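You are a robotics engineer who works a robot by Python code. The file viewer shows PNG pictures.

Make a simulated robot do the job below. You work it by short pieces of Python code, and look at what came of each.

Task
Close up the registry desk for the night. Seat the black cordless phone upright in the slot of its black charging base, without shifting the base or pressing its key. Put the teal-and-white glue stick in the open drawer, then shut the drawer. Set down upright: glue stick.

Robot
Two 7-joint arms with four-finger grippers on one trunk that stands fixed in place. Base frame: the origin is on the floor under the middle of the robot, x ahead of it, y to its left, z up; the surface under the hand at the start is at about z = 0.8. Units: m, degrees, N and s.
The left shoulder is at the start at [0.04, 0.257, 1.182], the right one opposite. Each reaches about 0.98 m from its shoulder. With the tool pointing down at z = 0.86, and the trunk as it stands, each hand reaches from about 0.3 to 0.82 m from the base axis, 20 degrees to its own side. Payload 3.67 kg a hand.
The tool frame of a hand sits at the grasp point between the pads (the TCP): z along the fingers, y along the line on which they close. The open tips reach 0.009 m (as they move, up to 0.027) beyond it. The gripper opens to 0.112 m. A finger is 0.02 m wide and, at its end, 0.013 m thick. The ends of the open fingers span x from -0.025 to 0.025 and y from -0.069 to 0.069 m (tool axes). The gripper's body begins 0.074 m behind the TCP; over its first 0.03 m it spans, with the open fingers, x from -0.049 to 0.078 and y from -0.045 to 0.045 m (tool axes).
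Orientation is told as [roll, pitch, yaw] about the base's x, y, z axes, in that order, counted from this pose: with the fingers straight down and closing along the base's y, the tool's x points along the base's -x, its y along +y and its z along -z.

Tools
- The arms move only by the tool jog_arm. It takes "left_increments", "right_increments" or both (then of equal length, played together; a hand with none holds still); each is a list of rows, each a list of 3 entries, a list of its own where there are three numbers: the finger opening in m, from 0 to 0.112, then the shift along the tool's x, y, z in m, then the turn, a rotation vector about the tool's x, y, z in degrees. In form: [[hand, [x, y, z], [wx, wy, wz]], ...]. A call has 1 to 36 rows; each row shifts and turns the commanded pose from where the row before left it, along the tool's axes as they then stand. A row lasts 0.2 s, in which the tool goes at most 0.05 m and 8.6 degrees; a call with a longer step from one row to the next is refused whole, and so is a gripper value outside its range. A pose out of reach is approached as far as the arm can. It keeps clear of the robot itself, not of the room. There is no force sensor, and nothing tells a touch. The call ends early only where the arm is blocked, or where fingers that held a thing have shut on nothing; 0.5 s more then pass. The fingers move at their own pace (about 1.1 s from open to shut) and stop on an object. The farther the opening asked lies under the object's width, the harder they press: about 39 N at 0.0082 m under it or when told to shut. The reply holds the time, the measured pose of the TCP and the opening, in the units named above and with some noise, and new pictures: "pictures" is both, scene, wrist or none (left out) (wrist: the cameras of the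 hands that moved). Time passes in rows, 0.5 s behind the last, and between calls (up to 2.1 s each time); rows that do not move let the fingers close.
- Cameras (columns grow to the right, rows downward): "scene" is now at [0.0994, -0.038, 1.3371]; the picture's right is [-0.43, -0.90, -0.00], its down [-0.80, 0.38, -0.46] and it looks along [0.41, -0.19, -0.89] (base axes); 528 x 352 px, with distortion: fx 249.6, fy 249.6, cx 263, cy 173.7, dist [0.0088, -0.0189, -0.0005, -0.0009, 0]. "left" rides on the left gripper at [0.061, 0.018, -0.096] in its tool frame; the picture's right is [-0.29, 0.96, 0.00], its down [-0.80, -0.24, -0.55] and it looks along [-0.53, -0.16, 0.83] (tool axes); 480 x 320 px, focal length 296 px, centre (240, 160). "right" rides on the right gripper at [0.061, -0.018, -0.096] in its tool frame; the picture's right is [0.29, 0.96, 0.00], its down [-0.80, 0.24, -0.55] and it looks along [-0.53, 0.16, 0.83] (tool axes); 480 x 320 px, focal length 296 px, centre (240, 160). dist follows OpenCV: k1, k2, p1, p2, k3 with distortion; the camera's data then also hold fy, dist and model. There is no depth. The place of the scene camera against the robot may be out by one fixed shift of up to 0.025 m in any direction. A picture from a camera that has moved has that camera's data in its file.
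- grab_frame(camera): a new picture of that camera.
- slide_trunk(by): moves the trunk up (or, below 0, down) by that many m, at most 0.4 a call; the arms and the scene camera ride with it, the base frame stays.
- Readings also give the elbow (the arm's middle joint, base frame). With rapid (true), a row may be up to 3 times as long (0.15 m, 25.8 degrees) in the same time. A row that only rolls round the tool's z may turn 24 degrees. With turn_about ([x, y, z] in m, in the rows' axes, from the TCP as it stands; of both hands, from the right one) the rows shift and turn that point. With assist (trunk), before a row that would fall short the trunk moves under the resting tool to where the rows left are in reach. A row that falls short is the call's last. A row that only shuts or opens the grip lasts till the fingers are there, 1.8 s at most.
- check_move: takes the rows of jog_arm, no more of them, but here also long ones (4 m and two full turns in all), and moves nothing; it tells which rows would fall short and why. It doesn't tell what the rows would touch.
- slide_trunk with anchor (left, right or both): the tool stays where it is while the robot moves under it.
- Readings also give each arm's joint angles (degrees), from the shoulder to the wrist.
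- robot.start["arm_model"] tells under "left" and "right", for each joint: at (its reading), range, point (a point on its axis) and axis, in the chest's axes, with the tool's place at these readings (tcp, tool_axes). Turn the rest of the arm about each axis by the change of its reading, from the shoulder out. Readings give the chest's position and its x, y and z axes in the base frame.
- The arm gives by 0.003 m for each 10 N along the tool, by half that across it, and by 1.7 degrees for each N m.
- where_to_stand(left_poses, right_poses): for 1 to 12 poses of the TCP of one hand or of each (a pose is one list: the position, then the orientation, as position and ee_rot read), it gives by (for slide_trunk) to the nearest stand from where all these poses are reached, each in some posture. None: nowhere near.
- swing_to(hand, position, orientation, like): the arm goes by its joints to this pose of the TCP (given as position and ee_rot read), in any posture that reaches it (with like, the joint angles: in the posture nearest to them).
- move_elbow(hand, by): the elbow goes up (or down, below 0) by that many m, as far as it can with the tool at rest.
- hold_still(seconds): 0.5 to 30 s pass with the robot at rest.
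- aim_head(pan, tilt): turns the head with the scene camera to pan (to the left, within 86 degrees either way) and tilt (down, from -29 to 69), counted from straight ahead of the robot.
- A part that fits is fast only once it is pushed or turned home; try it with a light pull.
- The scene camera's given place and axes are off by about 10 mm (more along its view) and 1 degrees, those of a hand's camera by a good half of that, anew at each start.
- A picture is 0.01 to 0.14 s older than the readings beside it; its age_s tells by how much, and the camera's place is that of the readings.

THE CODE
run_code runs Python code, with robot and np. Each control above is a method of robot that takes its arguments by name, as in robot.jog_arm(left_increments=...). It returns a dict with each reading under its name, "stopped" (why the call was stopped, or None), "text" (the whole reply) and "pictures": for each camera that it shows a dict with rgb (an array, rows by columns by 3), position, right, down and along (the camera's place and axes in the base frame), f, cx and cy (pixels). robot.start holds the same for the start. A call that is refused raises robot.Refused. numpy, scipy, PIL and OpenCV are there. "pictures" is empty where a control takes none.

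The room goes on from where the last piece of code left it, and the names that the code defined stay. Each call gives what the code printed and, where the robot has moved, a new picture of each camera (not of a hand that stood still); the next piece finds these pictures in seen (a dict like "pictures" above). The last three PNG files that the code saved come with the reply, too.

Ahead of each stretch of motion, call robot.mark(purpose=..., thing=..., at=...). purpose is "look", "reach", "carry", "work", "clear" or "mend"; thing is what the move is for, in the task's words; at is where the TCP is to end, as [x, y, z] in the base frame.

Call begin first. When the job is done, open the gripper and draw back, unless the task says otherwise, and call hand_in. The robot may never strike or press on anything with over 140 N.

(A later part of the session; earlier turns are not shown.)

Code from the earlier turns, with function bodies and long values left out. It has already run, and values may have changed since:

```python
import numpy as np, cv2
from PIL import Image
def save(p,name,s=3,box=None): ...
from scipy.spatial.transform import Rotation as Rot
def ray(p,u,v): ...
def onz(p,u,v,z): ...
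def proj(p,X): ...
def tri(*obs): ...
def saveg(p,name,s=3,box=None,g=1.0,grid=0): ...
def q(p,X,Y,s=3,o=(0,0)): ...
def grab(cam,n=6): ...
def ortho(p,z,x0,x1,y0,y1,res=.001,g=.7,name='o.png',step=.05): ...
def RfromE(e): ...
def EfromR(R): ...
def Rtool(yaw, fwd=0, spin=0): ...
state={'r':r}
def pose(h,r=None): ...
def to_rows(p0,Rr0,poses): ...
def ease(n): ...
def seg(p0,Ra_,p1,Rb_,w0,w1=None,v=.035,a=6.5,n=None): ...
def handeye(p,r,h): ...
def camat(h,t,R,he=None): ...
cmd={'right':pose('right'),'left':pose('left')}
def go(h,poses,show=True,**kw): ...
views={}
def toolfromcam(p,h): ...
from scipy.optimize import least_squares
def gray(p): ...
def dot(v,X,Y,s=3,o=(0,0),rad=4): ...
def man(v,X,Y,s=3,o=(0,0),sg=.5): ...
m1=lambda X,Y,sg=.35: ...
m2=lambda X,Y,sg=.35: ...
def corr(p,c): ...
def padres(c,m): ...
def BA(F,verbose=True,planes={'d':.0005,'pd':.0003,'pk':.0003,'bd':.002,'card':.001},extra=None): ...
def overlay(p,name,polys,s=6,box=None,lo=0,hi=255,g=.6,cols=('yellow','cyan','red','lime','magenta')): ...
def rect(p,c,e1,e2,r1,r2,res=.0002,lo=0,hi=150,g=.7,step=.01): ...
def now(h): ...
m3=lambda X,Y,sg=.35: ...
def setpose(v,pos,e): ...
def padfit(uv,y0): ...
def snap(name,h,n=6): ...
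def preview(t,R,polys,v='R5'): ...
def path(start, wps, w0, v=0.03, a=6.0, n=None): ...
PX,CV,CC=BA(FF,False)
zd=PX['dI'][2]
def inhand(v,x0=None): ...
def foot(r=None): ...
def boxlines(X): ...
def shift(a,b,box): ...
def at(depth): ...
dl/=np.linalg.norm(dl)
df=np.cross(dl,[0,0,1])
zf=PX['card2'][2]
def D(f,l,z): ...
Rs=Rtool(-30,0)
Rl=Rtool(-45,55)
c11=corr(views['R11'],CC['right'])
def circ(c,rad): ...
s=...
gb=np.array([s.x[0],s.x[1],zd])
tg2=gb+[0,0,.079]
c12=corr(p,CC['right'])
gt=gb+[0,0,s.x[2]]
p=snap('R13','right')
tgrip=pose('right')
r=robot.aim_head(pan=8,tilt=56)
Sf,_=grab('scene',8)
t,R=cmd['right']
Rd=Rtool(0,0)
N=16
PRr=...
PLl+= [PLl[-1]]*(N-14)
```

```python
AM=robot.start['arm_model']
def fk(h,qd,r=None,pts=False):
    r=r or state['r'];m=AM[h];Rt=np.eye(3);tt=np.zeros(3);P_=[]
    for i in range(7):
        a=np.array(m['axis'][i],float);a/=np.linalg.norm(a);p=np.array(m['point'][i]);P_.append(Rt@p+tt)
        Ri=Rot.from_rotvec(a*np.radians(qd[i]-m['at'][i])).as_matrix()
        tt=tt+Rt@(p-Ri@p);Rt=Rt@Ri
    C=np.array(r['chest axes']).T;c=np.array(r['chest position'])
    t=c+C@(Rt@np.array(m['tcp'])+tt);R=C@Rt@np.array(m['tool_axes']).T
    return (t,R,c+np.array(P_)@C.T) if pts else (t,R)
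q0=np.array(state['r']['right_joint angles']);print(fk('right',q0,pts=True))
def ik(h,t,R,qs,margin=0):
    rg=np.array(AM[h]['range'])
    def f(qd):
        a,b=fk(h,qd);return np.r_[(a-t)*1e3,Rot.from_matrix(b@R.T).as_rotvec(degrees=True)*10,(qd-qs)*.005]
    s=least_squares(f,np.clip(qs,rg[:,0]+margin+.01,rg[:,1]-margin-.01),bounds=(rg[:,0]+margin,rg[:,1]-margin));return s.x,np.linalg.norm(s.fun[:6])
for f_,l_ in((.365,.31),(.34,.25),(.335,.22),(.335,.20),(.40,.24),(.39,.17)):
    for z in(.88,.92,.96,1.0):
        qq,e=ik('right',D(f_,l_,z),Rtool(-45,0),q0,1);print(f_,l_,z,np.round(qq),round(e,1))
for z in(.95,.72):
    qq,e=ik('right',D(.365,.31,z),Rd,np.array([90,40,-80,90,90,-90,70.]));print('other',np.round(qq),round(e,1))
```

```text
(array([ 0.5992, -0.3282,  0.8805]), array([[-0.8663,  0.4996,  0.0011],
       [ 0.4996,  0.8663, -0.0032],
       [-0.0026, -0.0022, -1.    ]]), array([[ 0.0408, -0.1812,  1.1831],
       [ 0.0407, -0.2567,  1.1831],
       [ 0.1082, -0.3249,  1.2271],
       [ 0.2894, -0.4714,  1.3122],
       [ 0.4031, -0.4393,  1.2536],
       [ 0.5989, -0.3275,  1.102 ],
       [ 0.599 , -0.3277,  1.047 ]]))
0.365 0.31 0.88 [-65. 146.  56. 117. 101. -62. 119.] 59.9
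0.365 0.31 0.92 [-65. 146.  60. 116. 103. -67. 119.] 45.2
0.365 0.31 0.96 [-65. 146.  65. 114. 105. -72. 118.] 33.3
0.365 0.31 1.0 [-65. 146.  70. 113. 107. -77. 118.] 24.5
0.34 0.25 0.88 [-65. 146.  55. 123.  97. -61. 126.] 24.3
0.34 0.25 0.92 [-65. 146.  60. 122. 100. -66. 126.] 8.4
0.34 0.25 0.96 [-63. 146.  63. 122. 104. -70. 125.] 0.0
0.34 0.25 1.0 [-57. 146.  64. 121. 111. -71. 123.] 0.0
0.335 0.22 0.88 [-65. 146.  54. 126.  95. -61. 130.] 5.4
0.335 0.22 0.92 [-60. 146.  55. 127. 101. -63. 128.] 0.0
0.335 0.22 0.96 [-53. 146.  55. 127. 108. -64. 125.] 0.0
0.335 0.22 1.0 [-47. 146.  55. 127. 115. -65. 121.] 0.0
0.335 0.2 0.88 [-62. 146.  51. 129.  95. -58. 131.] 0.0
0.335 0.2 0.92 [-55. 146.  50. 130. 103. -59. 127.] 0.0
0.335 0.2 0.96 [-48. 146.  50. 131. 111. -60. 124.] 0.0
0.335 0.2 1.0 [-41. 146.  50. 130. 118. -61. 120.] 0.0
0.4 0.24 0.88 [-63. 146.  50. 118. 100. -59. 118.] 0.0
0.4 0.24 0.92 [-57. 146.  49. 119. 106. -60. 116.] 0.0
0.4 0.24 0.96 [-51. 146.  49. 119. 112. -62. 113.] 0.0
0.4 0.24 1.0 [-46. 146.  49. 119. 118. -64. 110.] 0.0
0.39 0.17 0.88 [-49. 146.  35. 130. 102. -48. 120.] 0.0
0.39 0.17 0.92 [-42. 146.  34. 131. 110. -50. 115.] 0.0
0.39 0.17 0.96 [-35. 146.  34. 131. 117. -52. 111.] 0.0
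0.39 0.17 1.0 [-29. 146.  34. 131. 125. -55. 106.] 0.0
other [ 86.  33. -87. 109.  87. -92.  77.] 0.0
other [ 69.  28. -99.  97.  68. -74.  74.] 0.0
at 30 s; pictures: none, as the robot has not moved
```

```python
cf=corr(Sf,CC['scene']);print(cf['position'],CV['Sa']['position'])
for k,a in dict(card1=(755,481),card2=(826,563),card3=(915,646),drefBR=(1295,671),dlvBR=(1019,442),drefBL=(1139,545)).items():print(k,proj(cf,PX[k])[0]-man('Sf',*a)[1:3])
for a,b in(((845,600),(1035,800)),((920,630),(1100,830)),((385,760),(640,735)),((290,830),(550,745))):
    print(tri(q(CV['Sa'],*a),q(cf,*b)))
ims=[rect(cf,np.array([0,0,z]),df,dl,(.1,.7),(.0,.75),.001,0,255,.8,step=.05) for z in(zf,.765)]
Image.fromarray(np.hstack(ims)).save('o.png')
def P6(t,R):return [float(x) for x in np.r_[t,EfromR(R)]]
print(robot.where_to_stand(right_poses=[P6(D(.335,.225,z),Rtool(-45,0)) for z in(.71,.85)])['text'])
print(state['r']['text'])
```

```text
[0.1324 0.0111 1.3482] [ 0.1098 -0.0459  1.3366]
card1 [2.6092 1.1002]
card2 [3.3172 1.3551]
card3 [3.3078 1.4617]
drefBR [4.0784 1.5523]
dlvBR [2.6791 0.9999]
drefBL [3.4302 0.6582]
(array([ 0.4428, -0.2958,  0.2688]), [array([-0.3,  1.2]), array([ 0.9, -1. ])])
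(array([ 0.2858, -0.2432,  0.6735]), [array([-7. , -5.1]), array([4.9, 9.5])])
(array([0.246 , 0.1063, 0.9556]), [array([-0.2,  1. ]), array([ 0.6, -0.8])])
(array([0.231 , 0.1497, 0.9615]), [array([-0.1,  0.3]), array([ 0.2, -0.2])])
by: 0.0
time: 30.1
left_position: [0.5046, -0.0419, 1.0255]
left_ee_rot: [0.1, 0.0, 0.1]
left_width: 0.1121
left_joint angles: [86.1, 17.8, -76.9, 96.0, -92.7, 102.2, -102.5]
left_elbow: [0.3841, 0.3352, 1.1687]
right_position: [0.6041, -0.3295, 0.8758]
right_ee_rot: [-0.1, 0.2, -30.0]
right_width: 0.0232
right_joint angles: [-56.8, 139.7, 30.5, 92.2, 118.3, -56.1, 59.8]
right_elbow: [0.2868, -0.4749, 1.3127]
trunk travel left (down, up): [-0.303, 0.211]
chest position: [0.0054, -0.0028, 1.182]
chest axes: [[1.0, 0.0, -0.0052], [0.0, 1.0, 0.0013], [0.0052, -0.0013, 1.0]]
head pan, tilt: [7.9, 55.9]
at 30 s; pictures: scene, o.png
```

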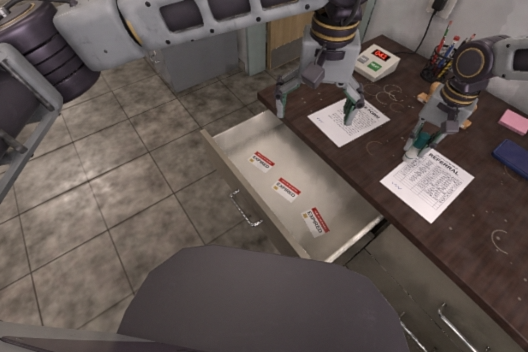

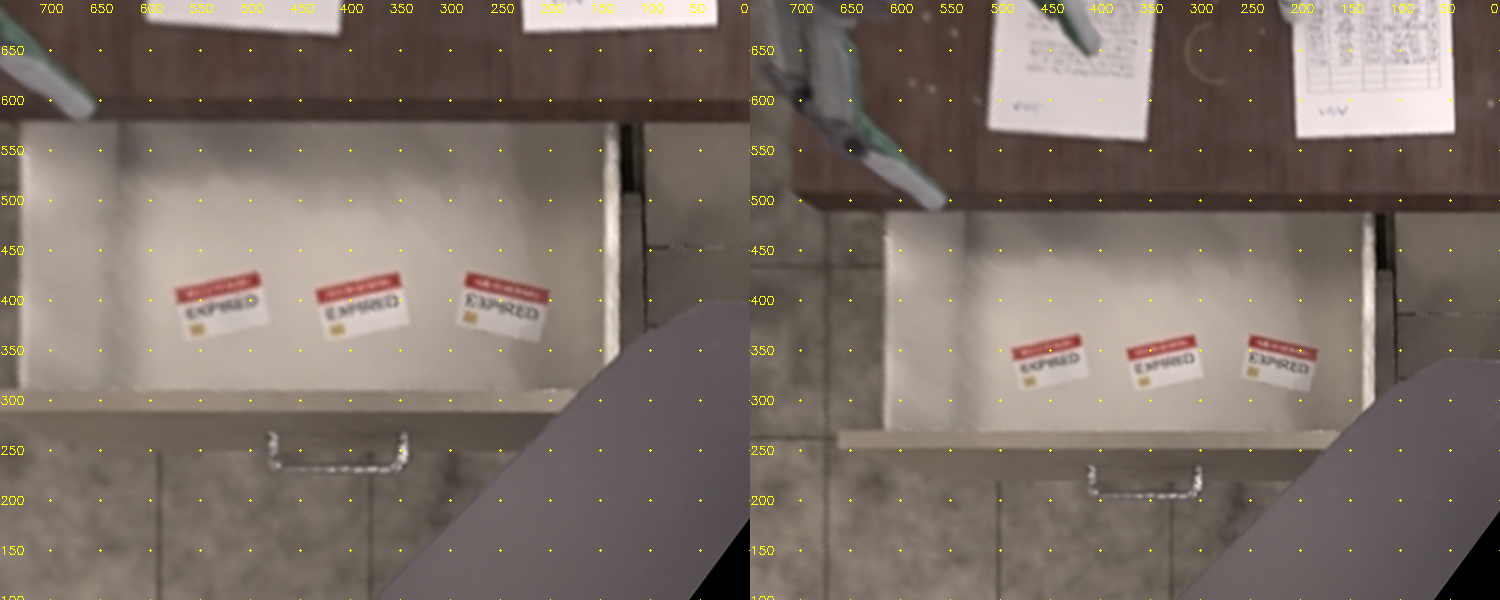

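```python
ks=dict(card1=(755,481),card2=(826,563),card3=(915,646),drefBR=(1295,671),dlvBR=(1019,442),drefBL=(1139,545),drefTR=(1424,533),dlvBL=(921,349),dlvTR=(1171,357),dL=(1352,685),dM=(1495,713))
M=np.array([PX[k] for k in ks]);U=np.array(list(ks.values()))/3-.5
s=least_squares(lambda c:np.r_[((proj(corr(Sf,c),M)-U)/.4).ravel(),(c-CC['scene'])/np.array([.005]*3+[.01]*3)],CC['scene']);cf=corr(Sf,s.x);print(s.x,s.cost,cf['position'])
for a,b in(((735,612),(1035,800)),((845,600),(1100,830)),((920,630),(1135,880)),((385,760),(640,735)),((290,830),(550,745)),((215,960),(447,818))):
    print(tri(q(CV['Sa'],*a),q(cf,*b)))
ims=[np.hstack([rect(c_,np.array([0,0,z]),np.array([1,0,0]),np.array([0,1,0]),(.1,.35),(-.3,.3),.001,0,200,.7,step=.05) for c_ in(CV['Sa'],cf)]) for z in(.92,1.0,1.08)]
Image.fromarray(np.vstack(ims)).save('o.png')
print(D(.258,.10,.76))
```

```text
[ 0.0056 -0.0096  0.0076 -0.0063  0.0037 -0.0193] 5.8758778407096806 [0.1324 0.0072 1.3468]
(array([ 0.2059, -0.0694,  1.078 ]), [array([-0. , -1.8]), array([-0.9,  1.8])])
(array([ 0.2321, -0.1374,  0.9535]), [array([ 0. , -0.6]), array([-0.3,  0.6])])
(array([ 0.2434, -0.2216,  0.7814]), [array([-0.2, -1.7]), array([-0.6,  1.9])])
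(array([0.2326, 0.09  , 0.9955]), [array([-0.1,  0.3]), array([ 0.2, -0.2])])
(array([0.219 , 0.1285, 1.0016]), [array([ 0.1, -0.6]), array([-0.3,  0.4])])
(array([0.1815, 0.1613, 1.0035]), [array([ 0.1, -0.3]), array([-0.2,  0.2])])
[ 0.2535 -0.1109  0.76  ]
at 30 s; pictures: o.png
```

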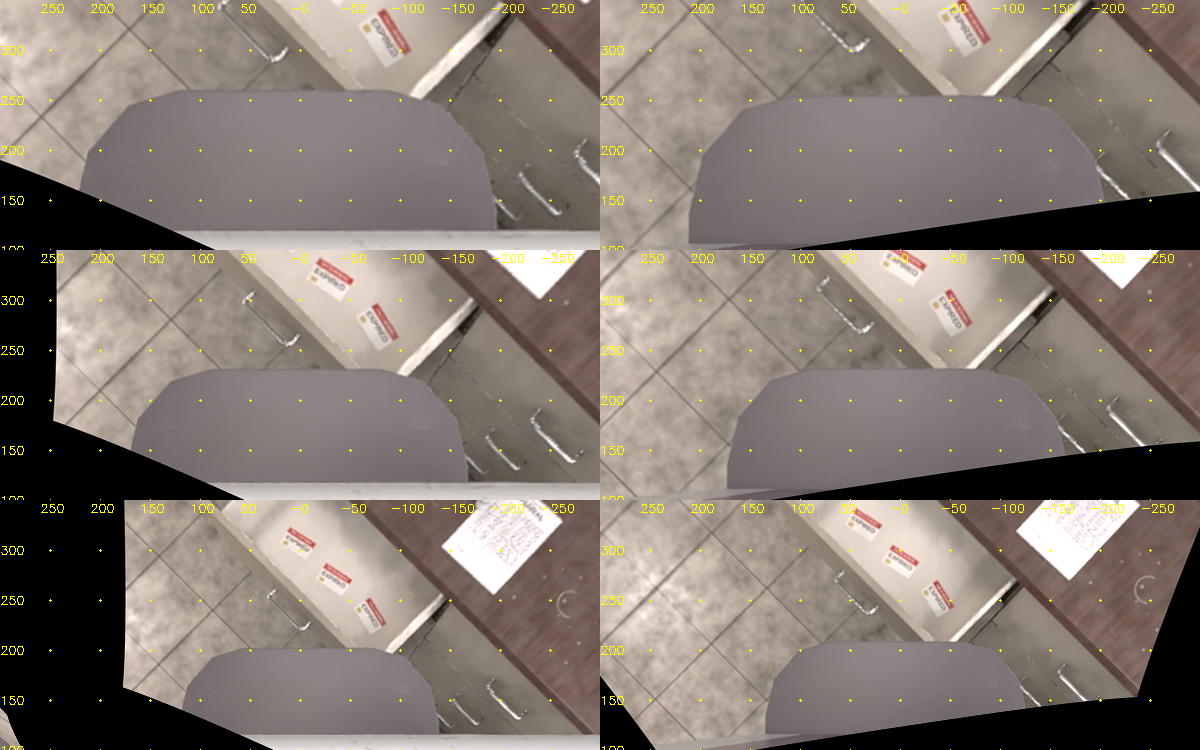

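```python
def track(h,qs,poses):
    for t,R,*_ in poses: qs,e=ik(h,t,R,qs,2)
    return qs,e
t0,R0_=pose('right')
goal=D(.365,.31,.95)
for Pa in([.50,-.34,.96],[.45,-.36,.96],[.42,-.38,.96],[.39,-.36,.96],[.40,-.42,.96],[.36,-.36,.96]):
    Pa=np.array(Pa)
    qa,e=track('right',q0,seg(t0,R0_,Pa,Rtool(-20,0),0,n=8))
    best=[]
    for j1 in(60,75,90,105,120):
        qb,e2=ik('right',goal,Rd,np.array([j1,33,-j1,109,87,-92,77.]))
        T=[fk('right',qa+(qb-qa)*s,pts=True) for s in np.linspace(0,1,21)]
        P_=np.array([x[0] for x in T]);L=np.linalg.norm(np.diff(P_,axis=0),axis=1).sum()
        u=np.clip((P_-Pa)@(goal-Pa)/np.sum((goal-Pa)**2),0,1);dev=np.linalg.norm(P_-Pa-u[:,None]*(goal-Pa),axis=1).max()
        tilt=max(np.degrees(np.arccos(-x[1][2,2])) for x in T)
        print(Pa,np.round(qa),round(e,1),np.round(qb),'L %.2f tot %.2f dev %.2f zmin %.3f zmax %.3f tilt %.0f'%(L,L+np.linalg.norm(Pa-t0),dev,P_[:,2].min(),P_[:,2].max(),tilt))
```

```text
code40:16: RuntimeWarning: invalid value encountered in arccos
  tilt=max(np.degrees(np.arccos(-x[1][2,2])) for x in T)
[ 0.5  -0.34  0.96] [-35. 126.  23. 114. 112. -64.  56.] 0.0 [  69.   30.  -70.  109.   76. -104.   75.] L 0.60 tot 0.74 dev 0.13 zmin 0.874 zmax 0.968 tilt nan
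[ 0.5  -0.34  0.96] [-35. 126.  23. 114. 112. -64.  56.] 0.0 [ 78.  32. -79. 109.  82. -97.  76.] L 0.59 tot 0.72 dev 0.12 zmin 0.884 zmax 0.969 tilt nan
[ 0.5  -0.34  0.96] [-35. 126.  23. 114. 112. -64.  56.] 0.0 [ 88.  33. -90. 109.  88. -90.  77.] L 0.57 tot 0.71 dev 0.12 zmin 0.894 zmax 0.971 tilt nan
[ 0.5  -0.34  0.96] [-35. 126.  23. 114. 112. -64.  56.] 0.0 [  98.   32. -100.  109.   95.  -82.   77.] L 0.56 tot 0.69 dev 0.11 zmin 0.904 zmax 0.972 tilt nan
[ 0.5  -0.34  0.96] [-35. 126.  23. 114. 112. -64.  56.] 0.0 [ 107.   30. -109.  109.  101.  -75.   76.] L 0.56 tot 0.69 dev 0.11 zmin 0.911 zmax 0.972 tilt nan
[ 0.45 -0.36  0.96] [-23. 119.  13. 122. 107. -66.  58.] 0.0 [  69.   30.  -70.  109.   76. -104.   75.] L 0.48 tot 0.66 dev 0.07 zmin 0.887 zmax 0.960 tilt nan
[ 0.45 -0.36  0.96] [-23. 119.  13. 122. 107. -66.  58.] 0.0 [ 78.  32. -79. 109.  82. -97.  76.] L 0.47 tot 0.65 dev 0.06 zmin 0.896 zmax 0.961 tilt nan
[ 0.45 -0.36  0.96] [-23. 119.  13. 122. 107. -66.  58.] 0.0 [ 88.  33. -90. 109.  88. -90.  77.] L 0.45 tot 0.63 dev 0.05 zmin 0.905 zmax 0.961 tilt nan
[ 0.45 -0.36  0.96] [-23. 119.  13. 122. 107. -66.  58.] 0.0 [  98.   32. -100.  109.   95.  -82.   77.] L 0.44 tot 0.62 dev 0.05 zmin 0.913 zmax 0.962 tilt nan
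[ 0.45 -0.36  0.96] [-23. 119.  13. 122. 107. -66.  58.] 0.0 [ 107.   30. -109.  109.  101.  -75.   76.] L 0.44 tot 0.62 dev 0.04 zmin 0.920 zmax 0.962 tilt nan
[ 0.42 -0.38  0.96] [-11. 115.   2. 126. 105. -68.  56.] 0.0 [  69.   30.  -70.  109.   76. -104.   75.] L 0.42 tot 0.63 dev 0.07 zmin 0.894 zmax 0.960 tilt nan
[ 0.42 -0.38  0.96] [-11. 115.   2. 126. 105. -68.  56.] 0.0 [ 78.  32. -79. 109.  82. -97.  76.] L 0.41 tot 0.62 dev 0.06 zmin 0.902 zmax 0.960 tilt nan
[ 0.42 -0.38  0.96] [-11. 115.   2. 126. 105. -68.  56.] 0.0 [ 88.  33. -90. 109.  88. -90.  77.] L 0.40 tot 0.61 dev 0.05 zmin 0.910 zmax 0.960 tilt nan
[ 0.42 -0.38  0.96] [-11. 115.   2. 126. 105. -68.  56.] 0.0 [  98.   32. -100.  109.   95.  -82.   77.] L 0.40 tot 0.61 dev 0.05 zmin 0.917 zmax 0.960 tilt nan
[ 0.42 -0.38  0.96] [-11. 115.   2. 126. 105. -68.  56.] 0.0 [ 107.   30. -109.  109.  101.  -75.   76.] L 0.40 tot 0.61 dev 0.04 zmin 0.924 zmax 0.960 tilt nan
[ 0.39 -0.36  0.96] [ -5. 117.  -3. 133. 105. -66.  60.] 0.0 [  69.   30.  -70.  109.   76. -104.   75.] L 0.40 tot 0.63 dev 0.06 zmin 0.903 zmax 0.960 tilt nan
[ 0.39 -0.36  0.96] [ -5. 117.  -3. 133. 105. -66.  60.] 0.0 [ 78.  32. -79. 109.  82. -97.  76.] L 0.39 tot 0.62 dev 0.06 zmin 0.911 zmax 0.960 tilt nan
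[ 0.39 -0.36  0.96] [ -5. 117.  -3. 133. 105. -66.  60.] 0.0 [ 88.  33. -90. 109.  88. -90.  77.] L 0.38 tot 0.61 dev 0.05 zmin 0.919 zmax 0.960 tilt nan
[ 0.39 -0.36  0.96] [ -5. 117.  -3. 133. 105. -66.  60.] 0.0 [  98.   32. -100.  109.   95.  -82.   77.] L 0.37 tot 0.60 dev 0.04 zmin 0.927 zmax 0.960 tilt nan
[ 0.39 -0.36  0.96] [ -5. 117.  -3. 133. 105. -66.  60.] 0.0 [ 107.   30. -109.  109.  101.  -75.   76.] L 0.38 tot 0.61 dev 0.04 zmin 0.933 zmax 0.960 tilt nan
[ 0.4  -0.42  0.96] [  3. 118. -14. 127. 107. -65.  49.] 0.0 [  69.   30.  -70.  109.   76. -104.   75.] L 0.43 tot 0.67 dev 0.07 zmin 0.892 zmax 0.960 tilt nan
[ 0.4  -0.42  0.96] [  3. 118. -14. 127. 107. -65.  49.] 0.0 [ 78.  32. -79. 109.  82. -97.  76.] L 0.43 tot 0.67 dev 0.06 zmin 0.899 zmax 0.960 tilt nan
[ 0.4  -0.42  0.96] [  3. 118. -14. 127. 107. -65.  49.] 0.0 [ 88.  33. -90. 109.  88. -90.  77.] L 0.42 tot 0.66 dev 0.06 zmin 0.906 zmax 0.960 tilt nan
[ 0.4  -0.42  0.96] [  3. 118. -14. 127. 107. -65.  49.] 0.0 [  98.   32. -100.  109.   95.  -82.   77.] L 0.42 tot 0.66 dev 0.05 zmin 0.912 zmax 0.960 tilt nan
[ 0.4  -0.42  0.96] [  3. 118. -14. 127. 107. -65.  49.] 0.0 [ 107.   30. -109.  109.  101.  -75.   76.] L 0.42 tot 0.66 dev 0.05 zmin 0.918 zmax 0.960 tilt nan
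[ 0.36 -0.36  0.96] [  3. 121. -12. 137. 107. -62.  59.] 0.0 [  69.   30.  -70.  109.   76. -104.   75.] L 0.39 tot 0.65 dev 0.07 zmin 0.909 zmax 0.960 tilt nan
[ 0.36 -0.36  0.96] [  3. 121. -12. 137. 107. -62.  59.] 0.0 [ 78.  32. -79. 109.  82. -97.  76.] L 0.38 tot 0.64 dev 0.06 zmin 0.916 zmax 0.960 tilt nan
[ 0.36 -0.36  0.96] [  3. 121. -12. 137. 107. -62.  59.] 0.0 [ 88.  33. -90. 109.  88. -90.  77.] L 0.38 tot 0.64 dev 0.05 zmin 0.924 zmax 0.960 tilt nan
[ 0.36 -0.36  0.96] [  3. 121. -12. 137. 107. -62.  59.] 0.0 [  98.   32. -100.  109.   95.  -82.   77.] L 0.37 tot 0.63 dev 0.04 zmin 0.931 zmax 0.960 tilt nan
[ 0.36 -0.36  0.96] [  3. 121. -12. 137. 107. -62.  59.] 0.0 [ 107.   30. -109.  109.  101.  -75.   76.] L 0.37 tot 0.63 dev 0.04 zmin 0.938 zmax 0.960 tilt nan
at 30 s; pictures: none, as the robot has not moved
```

```python
cmd['right']=pose('right');cmd['left']=pose('left');t,R=cmd['right']
N=12
PRr=path(cmd['right'],[(t+[-.004,0,.05],Rtool(-29,0),.017),([.40,-.35,.96],Rtool(-20,0),.017)],.017,n=N)
PLl=path(cmd['left'],[(D(.21,.47,.90),Rtool(-30,35),.05),(D(.19,.49,.72),Rl,.014)],.112,n=N)
rr,rl=to_rows(*cmd['right'],PRr),to_rows(*cmd['left'],PLl)
ck=robot.check_move(right_increments=rr,left_increments=rl)['text'];print(ck)
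if ck.startswith('every'):
    robot.mark(purpose='carry',thing='teal-and-white glue stick',at=[float(x) for x in D(.365,.31,zf+.078)])
    r=robot.jog_arm(right_increments=rr,left_increments=rl);state['r']=r;print(r['text'])
    qa=np.array(r['right_joint angles']);goal=D(.365,.31,.94)
    qb,e2=ik('right',goal,Rd,np.array([95,33,-95,109,87,-92,77.]))
    P_=np.array([fk('right',qa+(qb-qa)*s)[0] for s in np.linspace(0,1,11)]);print(qb,P_)
    if not r['stopped'] and P_[:,2].min()>.895 and r['right_width']>.02:
        try:
            r=robot.swing_to(hand='right',position=[float(x) for x in goal],orientation=[0,0,0],like=[float(x) for x in qb]);state['r']=r;print(r['text'])
        except robot.Refused as e: print('refused',e)
    p=snap('R14','right');saveg(p,'r.png',3,g=.8)
    p=snap('L1','left');saveg(p,'l.png',2,g=.8)
```

```text
every row is in reach
time: 33.7
left_position: [0.4805, 0.2149, 0.7214]
left_ee_rot: [-0.4, -54.6, -45.0]
left_width: 0.0138
left_joint angles: [31.2, 72.7, -76.5, 114.7, -165.3, 6.3, -138.5]
left_elbow: [0.1134, 0.5846, 1.0707]
right_position: [0.4001, -0.3491, 0.9587]
right_ee_rot: [0.1, -0.2, -20.1]
right_width: 0.0232
right_joint angles: [-9.9, 112.4, 3.5, 131.9, 102.2, -69.9, 62.7]
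right_elbow: [0.0928, -0.5812, 1.3085]
left joints allow a turn about the tool's z of: [30.0, -360.0]
right joints allow a turn about the tool's z of: [120.0, -230.0]
trunk travel left (down, up): [-0.303, 0.211]
chest position: [0.0032, -0.0003, 1.1806]
chest axes: [[1.0, 0.0, -0.003], [0.0, 1.0, 0.0001], [0.003, -0.0001, 1.0]]
head pan, tilt: [7.9, 55.9]
[ 90.769   32.7584 -93.607  109.0908  89.6415 -86.6661  76.3128] [[ 0.3964 -0.3464  0.9611]
 [ 0.4041 -0.3611  0.9558]
 [ 0.4131 -0.357   0.9445]
 [ 0.4253 -0.3349  0.932 ]
 [ 0.4396 -0.2972  0.9226]
 [ 0.4533 -0.2484  0.9186]
 [ 0.4636 -0.1941  0.9201]
 [ 0.4692 -0.1405  0.9251]
 [ 0.4708 -0.0935  0.9308]
 [ 0.4719 -0.058   0.9355]
 [ 0.4774 -0.0374  0.94  ]]
refused it found no way there; nothing moved
at 34 s; pictures: scene, right, left, r.png, l.png
```

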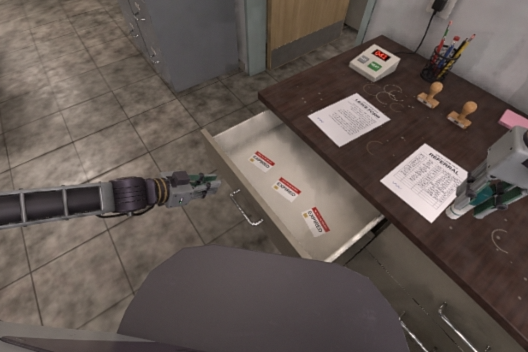

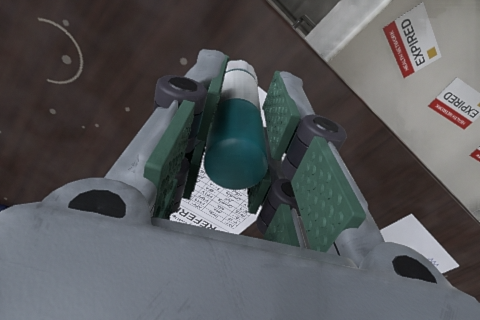

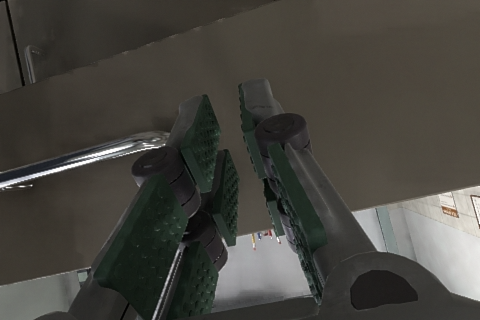

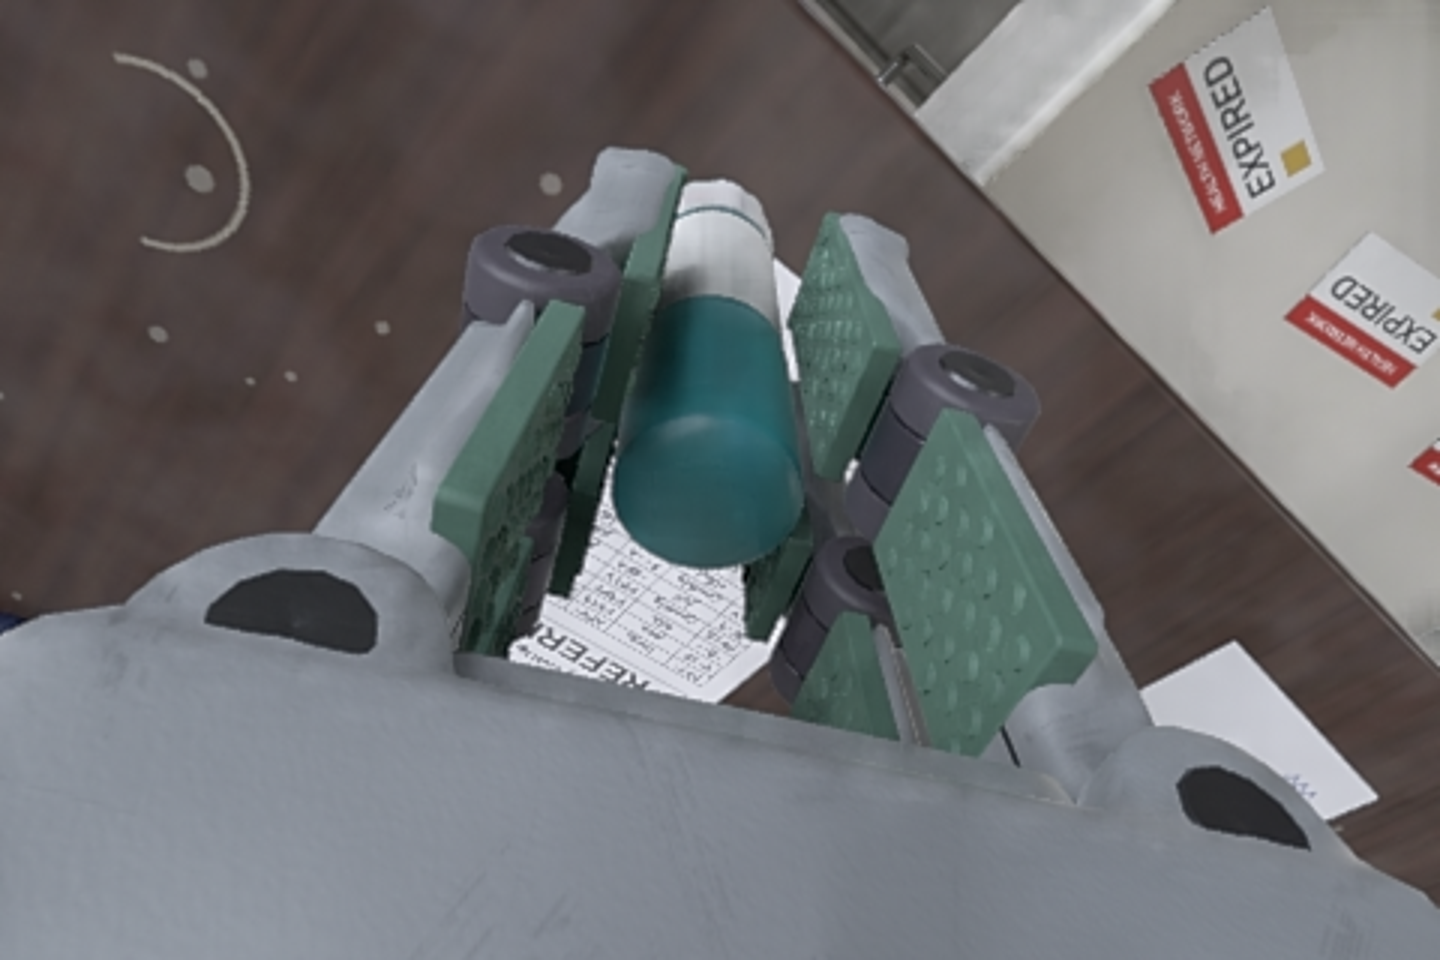

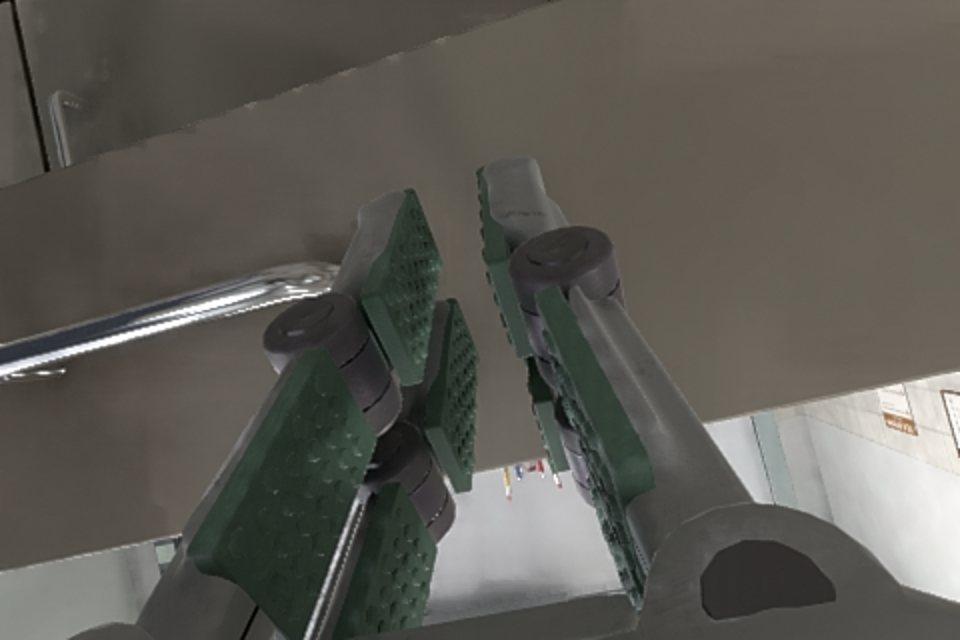

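```python
cmd['right']=pose('right')
def ck(wps,h='right'):
    return robot.check_move(**{h+'_increments':to_rows(*cmd[h],[(np.array(t,float),R,.017) for t,R in wps])})['text']
end=[(D(.365,.31,.90),Rd),(D(.365,.31,.71),Rd)]
for via in([],[([.38,-.28,.90],Rtool(-20))],[([.34,-.30,.90],Rtool(-20))],[([.36,-.36,.90],Rtool(-20))],[([.40,-.30,.92],Rtool(-20,-15))],[([.40,-.30,.92],Rtool(40,20))],[([.42,-.25,.92],Rtool(60,35))]):
    print([np.round(v[0],2) for v in via],ck(via+end))
```

```text
[] right hand would fall short: row 1, 2 (row 1: joint 1, 2 at its end (1 is at the shoulder); short by 0.047 m and 3.0 degrees; another posture of the arm reaches the last pose; with assist the robot looks for a place from which the rows are in reach)
[array([ 0.38, -0.28,  0.9 ])] right hand would fall short: row 2, 3 (row 2: joint 1, 2 at its end (1 is at the shoulder); short by 0.049 m and 3.0 degrees; another posture of the arm reaches the last pose; with assist the robot looks for a place from which the rows are in reach)
[array([ 0.34, -0.3 ,  0.9 ])] right hand would fall short: row 2, 3 (row 2: joint 1, 2 at its end (1 is at the shoulder); short by 0.05 m and 3.0 degrees; another posture of the arm reaches the last pose; with assist the robot looks for a place from which the rows are in reach)
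[array([ 0.36, -0.36,  0.9 ])] right hand would fall short: row 2, 3 (row 2: joint 1, 2 at its end (1 is at the shoulder); short by 0.05 m and 3.0 degrees; another posture of the arm reaches the last pose; with assist the robot looks for a place from which the rows are in reach)
[array([ 0.4 , -0.3 ,  0.92])] right hand would fall short: row 2, 3 (row 2: joint 1, 2 at its end (1 is at the shoulder); short by 0.05 m and 4.0 degrees; another posture of the arm reaches the last pose; with assist the robot looks for a place from which the rows are in reach)
[array([ 0.4 , -0.3 ,  0.92])] every row is in reach
[array([ 0.42, -0.25,  0.92])] every row is in reach
at 34 s; pictures: scene
```

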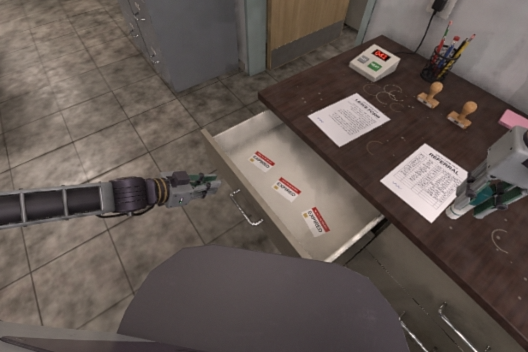

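```python
def lean(az,a,yaw): 
    return Rot.from_rotvec(np.radians(a)*np.array([np.sin(np.radians(az)),-np.cos(np.radians(az)),0])).as_matrix()@Rtool(yaw)
def mk(v,a,az=65,yend=0):
    return path(cmd['right'],[(v,lean(az,a,-15),.017),(D(.375,.29,.87),lean(az,a*.25,yend-3),.017),(D(.365,.31,.80),Rtool(yend),.017)],.017,v=.03,a=6)
for v in([.42,-.26,.92],[.41,-.29,.915],[.42,-.24,.905]):
    for a in(10,15,20,25,30,35):
        P_=mk(v,a);print(v,a,len(P_),ck([x[:2] for x in P_]+end[1:])[:90])
```

```text
[0.42, -0.26, 0.92] 10 13 right hand would fall short: row 9, 10, 11, 12, 13, 14 (row 9: joint 1, 2 at its end (1 is
[0.42, -0.26, 0.92] 15 13 right hand would fall short: row 10, 11, 12, 13, 14 (row 10: joint 1, 2 at its end (1 is a
[0.42, -0.26, 0.92] 20 13 right hand would fall short: row 10, 11, 12, 13, 14 (row 10: joint 1, 2 at its end (1 is a
[0.42, -0.26, 0.92] 25 14 every row is in reach
[0.42, -0.26, 0.92] 30 15 every row is in reach
[0.42, -0.26, 0.92] 35 16 every row is in reach
[0.41, -0.29, 0.915] 10 14 right hand would fall short: row 10, 11, 12, 13, 14, 15 (row 10: joint 1, 2 at its end (1 
[0.41, -0.29, 0.915] 15 14 right hand would fall short: row 10, 11, 12, 13, 14, 15 (row 10: joint 1, 2 at its end (1 
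[0.41, -0.29, 0.915] 20 14 every row is in reach
[0.41, -0.29, 0.915] 25 15 every row is in reach
[0.41, -0.29, 0.915] 30 16 every row is in reach
[0.41, -0.29, 0.915] 35 17 every row is in reach
[0.42, -0.24, 0.905] 10 13 right hand would fall short: row 9, 10, 11, 12, 13, 14 (row 9: joint 1, 2 at its end (1 is
[0.42, -0.24, 0.905] 15 13 right hand would fall short: row 10, 11, 12, 13, 14 (row 10: joint 1, 2 at its end (1 is a
[0.42, -0.24, 0.905] 20 13 right hand would fall short: row 10, 11, 12, 13, 14 (row 10: joint 1, 2 at its end (1 is a
[0.42, -0.24, 0.905] 25 14 every row is in reach
[0.42, -0.24, 0.905] 30 14 every row is in reach
[0.42, -0.24, 0.905] 35 15 every row is in reach
at 34 s; pictures: scene
```

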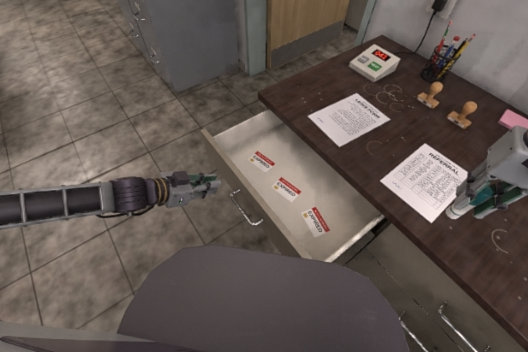

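```python
P_=mk([.41,-.29,.915],26)
print([np.round([(t+.078*R[:,2])@df,(t+.078*R[:,2])@dl,(t+.078*R[:,2])[2]],3).tolist() for t,R,w in P_])
robot.mark(purpose='carry',thing='teal-and-white glue stick',at=[float(x) for x in D(.365,.31,zf+.078)])
r=go('right',P_)
p=snap('R15','right');saveg(p,'r.png',3,g=.9)
Sg,_=grab('scene',6);saveg(Sg,'s.png',4,(150,60,450,300),g=.75)
```

```text
[[0.524, 0.045, 0.874], [0.517, 0.06, 0.867], [0.507, 0.078, 0.86], [0.495, 0.098, 0.853], [0.483, 0.116, 0.845], [0.468, 0.139, 0.837], [0.449, 0.169, 0.83], [0.427, 0.204, 0.824], [0.407, 0.238, 0.817], [0.39, 0.267, 0.81], [0.378, 0.288, 0.801], [0.371, 0.3, 0.79], [0.368, 0.306, 0.769], [0.366, 0.309, 0.743], [0.365, 0.31, 0.722]]
stopped: None | t 38.5 pos [ 0.4775 -0.0393  0.8007] rot [-0.1, -0.1, -0.1] w 0.0232 
 joints [44.2, 25.7, -61.7, 105.0, 51.1, -102.7, 64.4] elbow [0.2801, -0.3841, 0.9571] chest [0.0043, 0.0017, 1.182]
 err mm [ 0.1 -1.9  0.7] deg [-0.1 -0.1 -0.1]
at 38 s; pictures: scene, right, r.png, s.png
```

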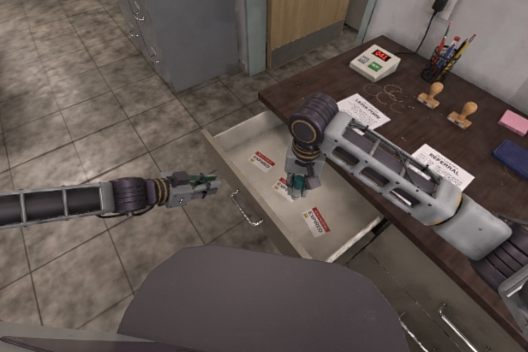

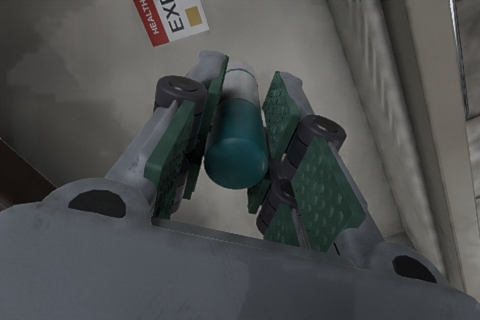

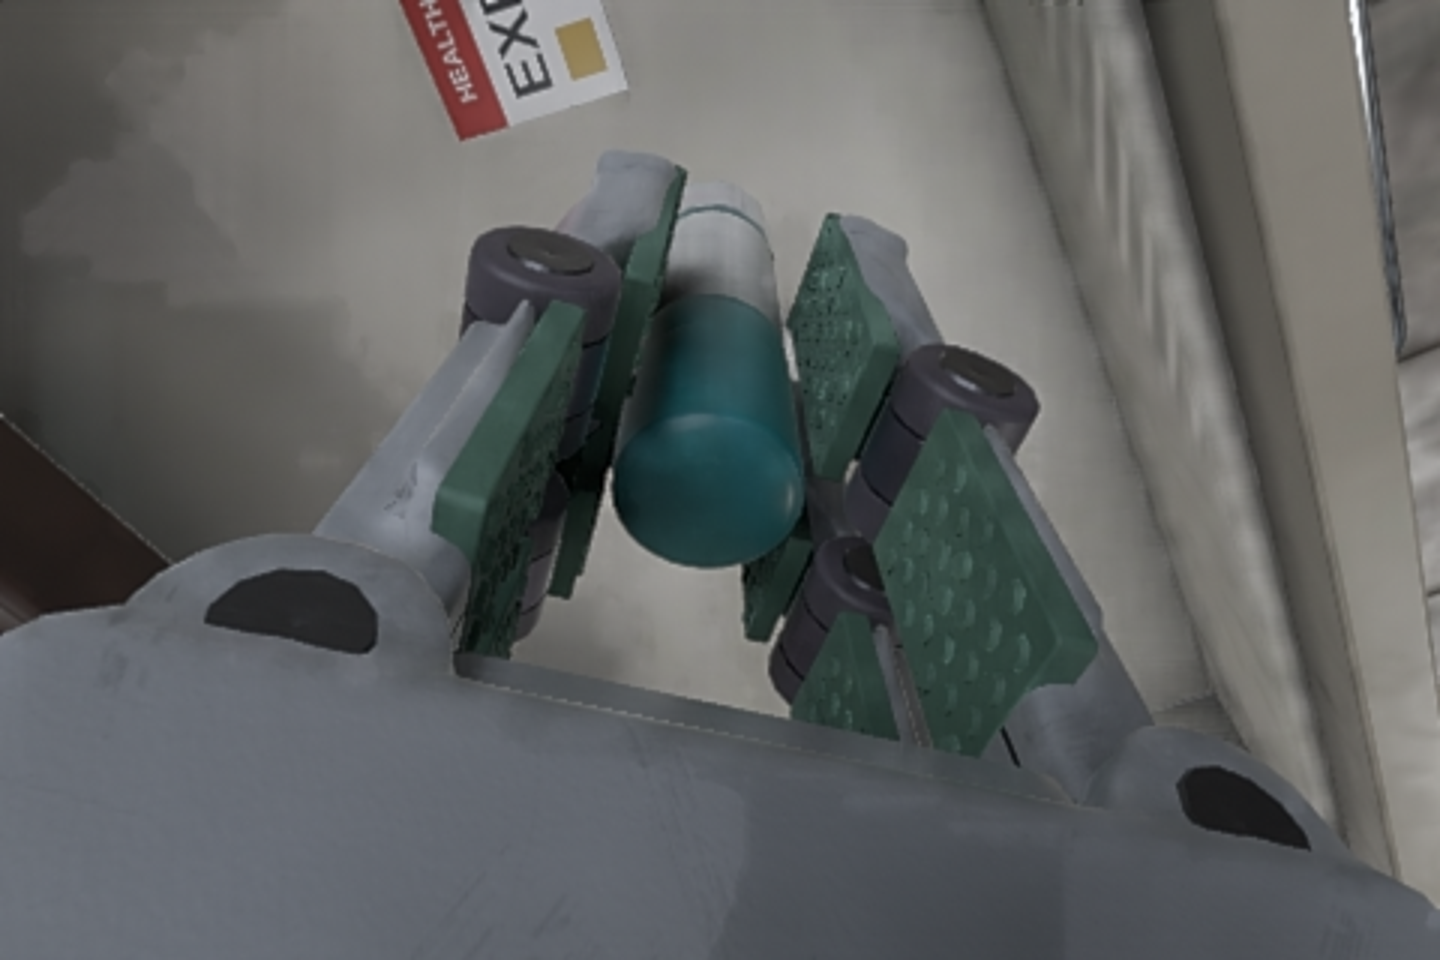

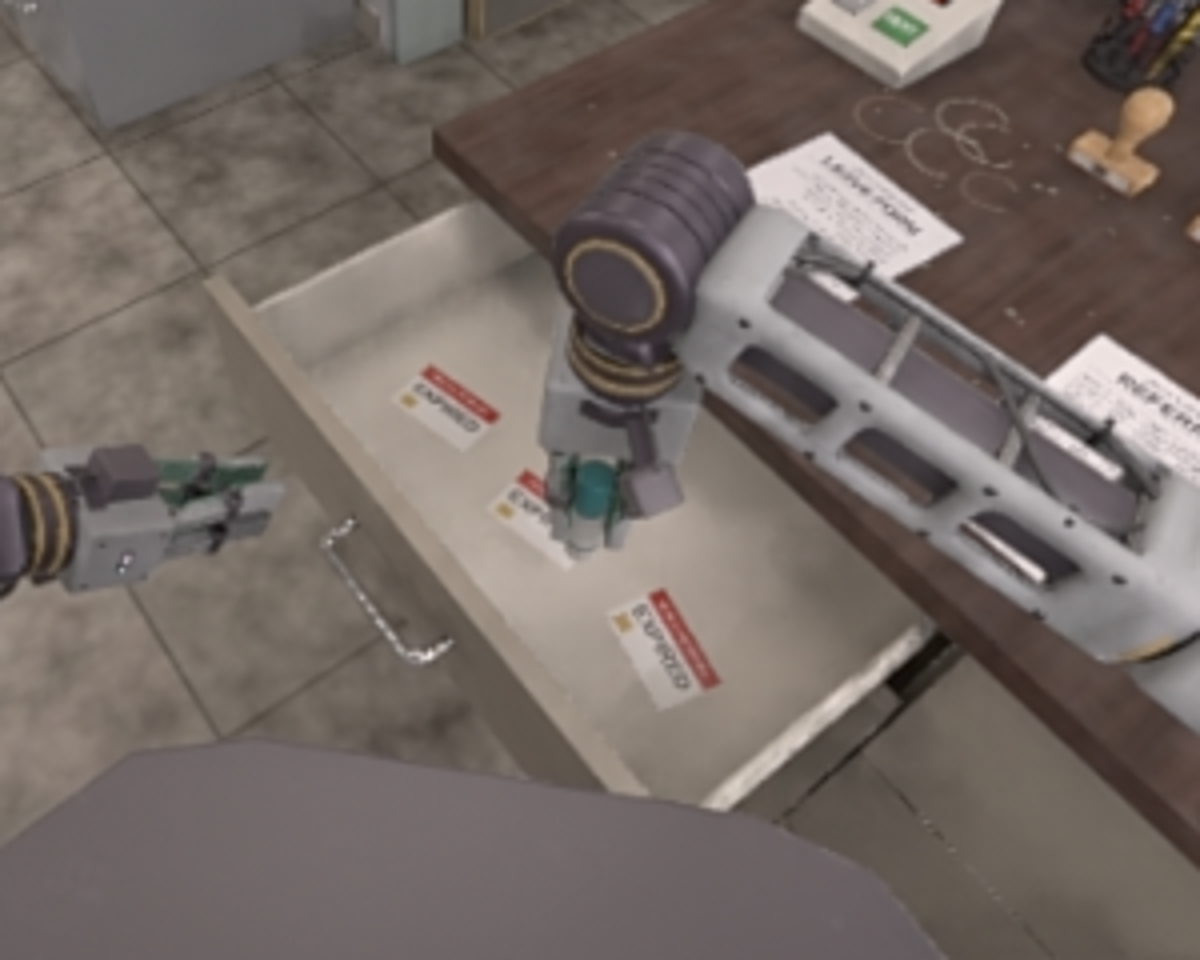

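```python
c14=corr(views['R14'],CC['right']);c15=corr(views['R15'],CC['right'])
for k,a in dict(dL=(551,184),dM=(200,179),dA=(158,334),dD=(250,381),dlvBR=(1233,641),dlvBL=(1378,798)).items():print(k,proj(c14,PX[k])[0]-man('R14',*a)[1:3])
Z=[]
for a,b in(((1296,157),(581,49)),((1215,235),(461,141)),((1324,170),(627,88)),((1244,217),(509,126))):
    X,e=tri(q(c14,*a),q(c15,*b));Z.append(X[2]);print(X,X@df,X@dl,e)
print(PX['card3'])
qc=np.array(state['r']['right_joint angles']);t,R=pose('right')
qq,e=track('right',qc,seg(t,R,D(.365,.31,.713),Rd,0,n=6));print(qq,fk('right',qq,pts=True)[2][3])
print('stick in hand shift',shift(views['R13'],views['R15'],(222,62,254,110)),'grip height',tgrip[0][2]-zd)
# desk height as the hand camera saw it at the grip
c13=corr(views['R13'],CC['right']);print(tri(q(c11,841,116),(corr(views['R12'],CC['right']),120+686/4-.5,30+195/4-.5)))
```

```text
dL [1.6932 0.0387]
dM [ 1.4533 -0.1743]
dA [ 1.1421 -0.1457]
dD [ 1.0299 -0.1151]
dlvBR [2.2072 0.3012]
dlvBL [ 1.371  -0.2818]
[ 0.4663 -0.0837  0.6354] 0.3896977373701443 0.26932228878157943 [array([-0.2,  0.6]), array([ 0.4, -1. ])]
[ 0.501  -0.1128  0.6371] 0.43487009600013427 0.27313214737466585 [array([-0. ,  0.2]), array([ 0.1, -0.4])]
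[ 0.4727 -0.069   0.6359] 0.38390617652144077 0.28428460909924724 [array([-0.1,  0.4]), array([ 0.3, -0.7])]
[ 0.4933 -0.1001  0.6353] 0.4204376106178175 0.2767068885240306 [array([-0. ,  0.2]), array([ 0.1, -0.3])]
[ 0.4675 -0.0806  0.6345]
[ 39.812   25.0703 -65.8624  96.9198  46.0137 -92.6307  60.7709] [ 0.2618 -0.3753  0.9385]
stick in hand shift (0.91, array([ 0.6316, -0.2814], dtype=float32)) grip height 0.07796326773663409
(array([ 0.6094, -0.2955,  0.8051]), [array([-0.8,  0.4]), array([ 1.1, -0.5])])
at 38 s; pictures: none, as the robot has not moved
```

```python
cmd['right']=pose('right')
r=go('right',[(D(.361,.311,z),Rd,.017) for z in(.787,.77,.752,.737,.726,.719,.715,.713,.7115)])
p=snap('R16','right');saveg(p,'r.png',3,g=.9)
print('stick in hand shift',shift(views['R15'],views['R16'],(222,62,254,110)))
Sg,_=grab('scene',6);saveg(Sg,'s.png',4,(150,60,450,300),g=.75)
```

```text
stopped: None | t 40.5 pos [ 0.4739 -0.0333  0.7111] rot [-0.1, -0.2, -0.1] w 0.0232 
 joints [40.1, 24.7, -66.6, 97.7, 45.7, -93.1, 62.2] elbow [0.2655, -0.375, 0.9366] chest [0.0043, 0.0017, 1.1819]
 err mm [-1.4  0.6 -0.4] deg [-0.1 -0.2 -0.1]
stick in hand shift (0.938, array([-0.3003,  0.3331], dtype=float32))
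at 41 s; pictures: scene, right, r.png, s.png
```

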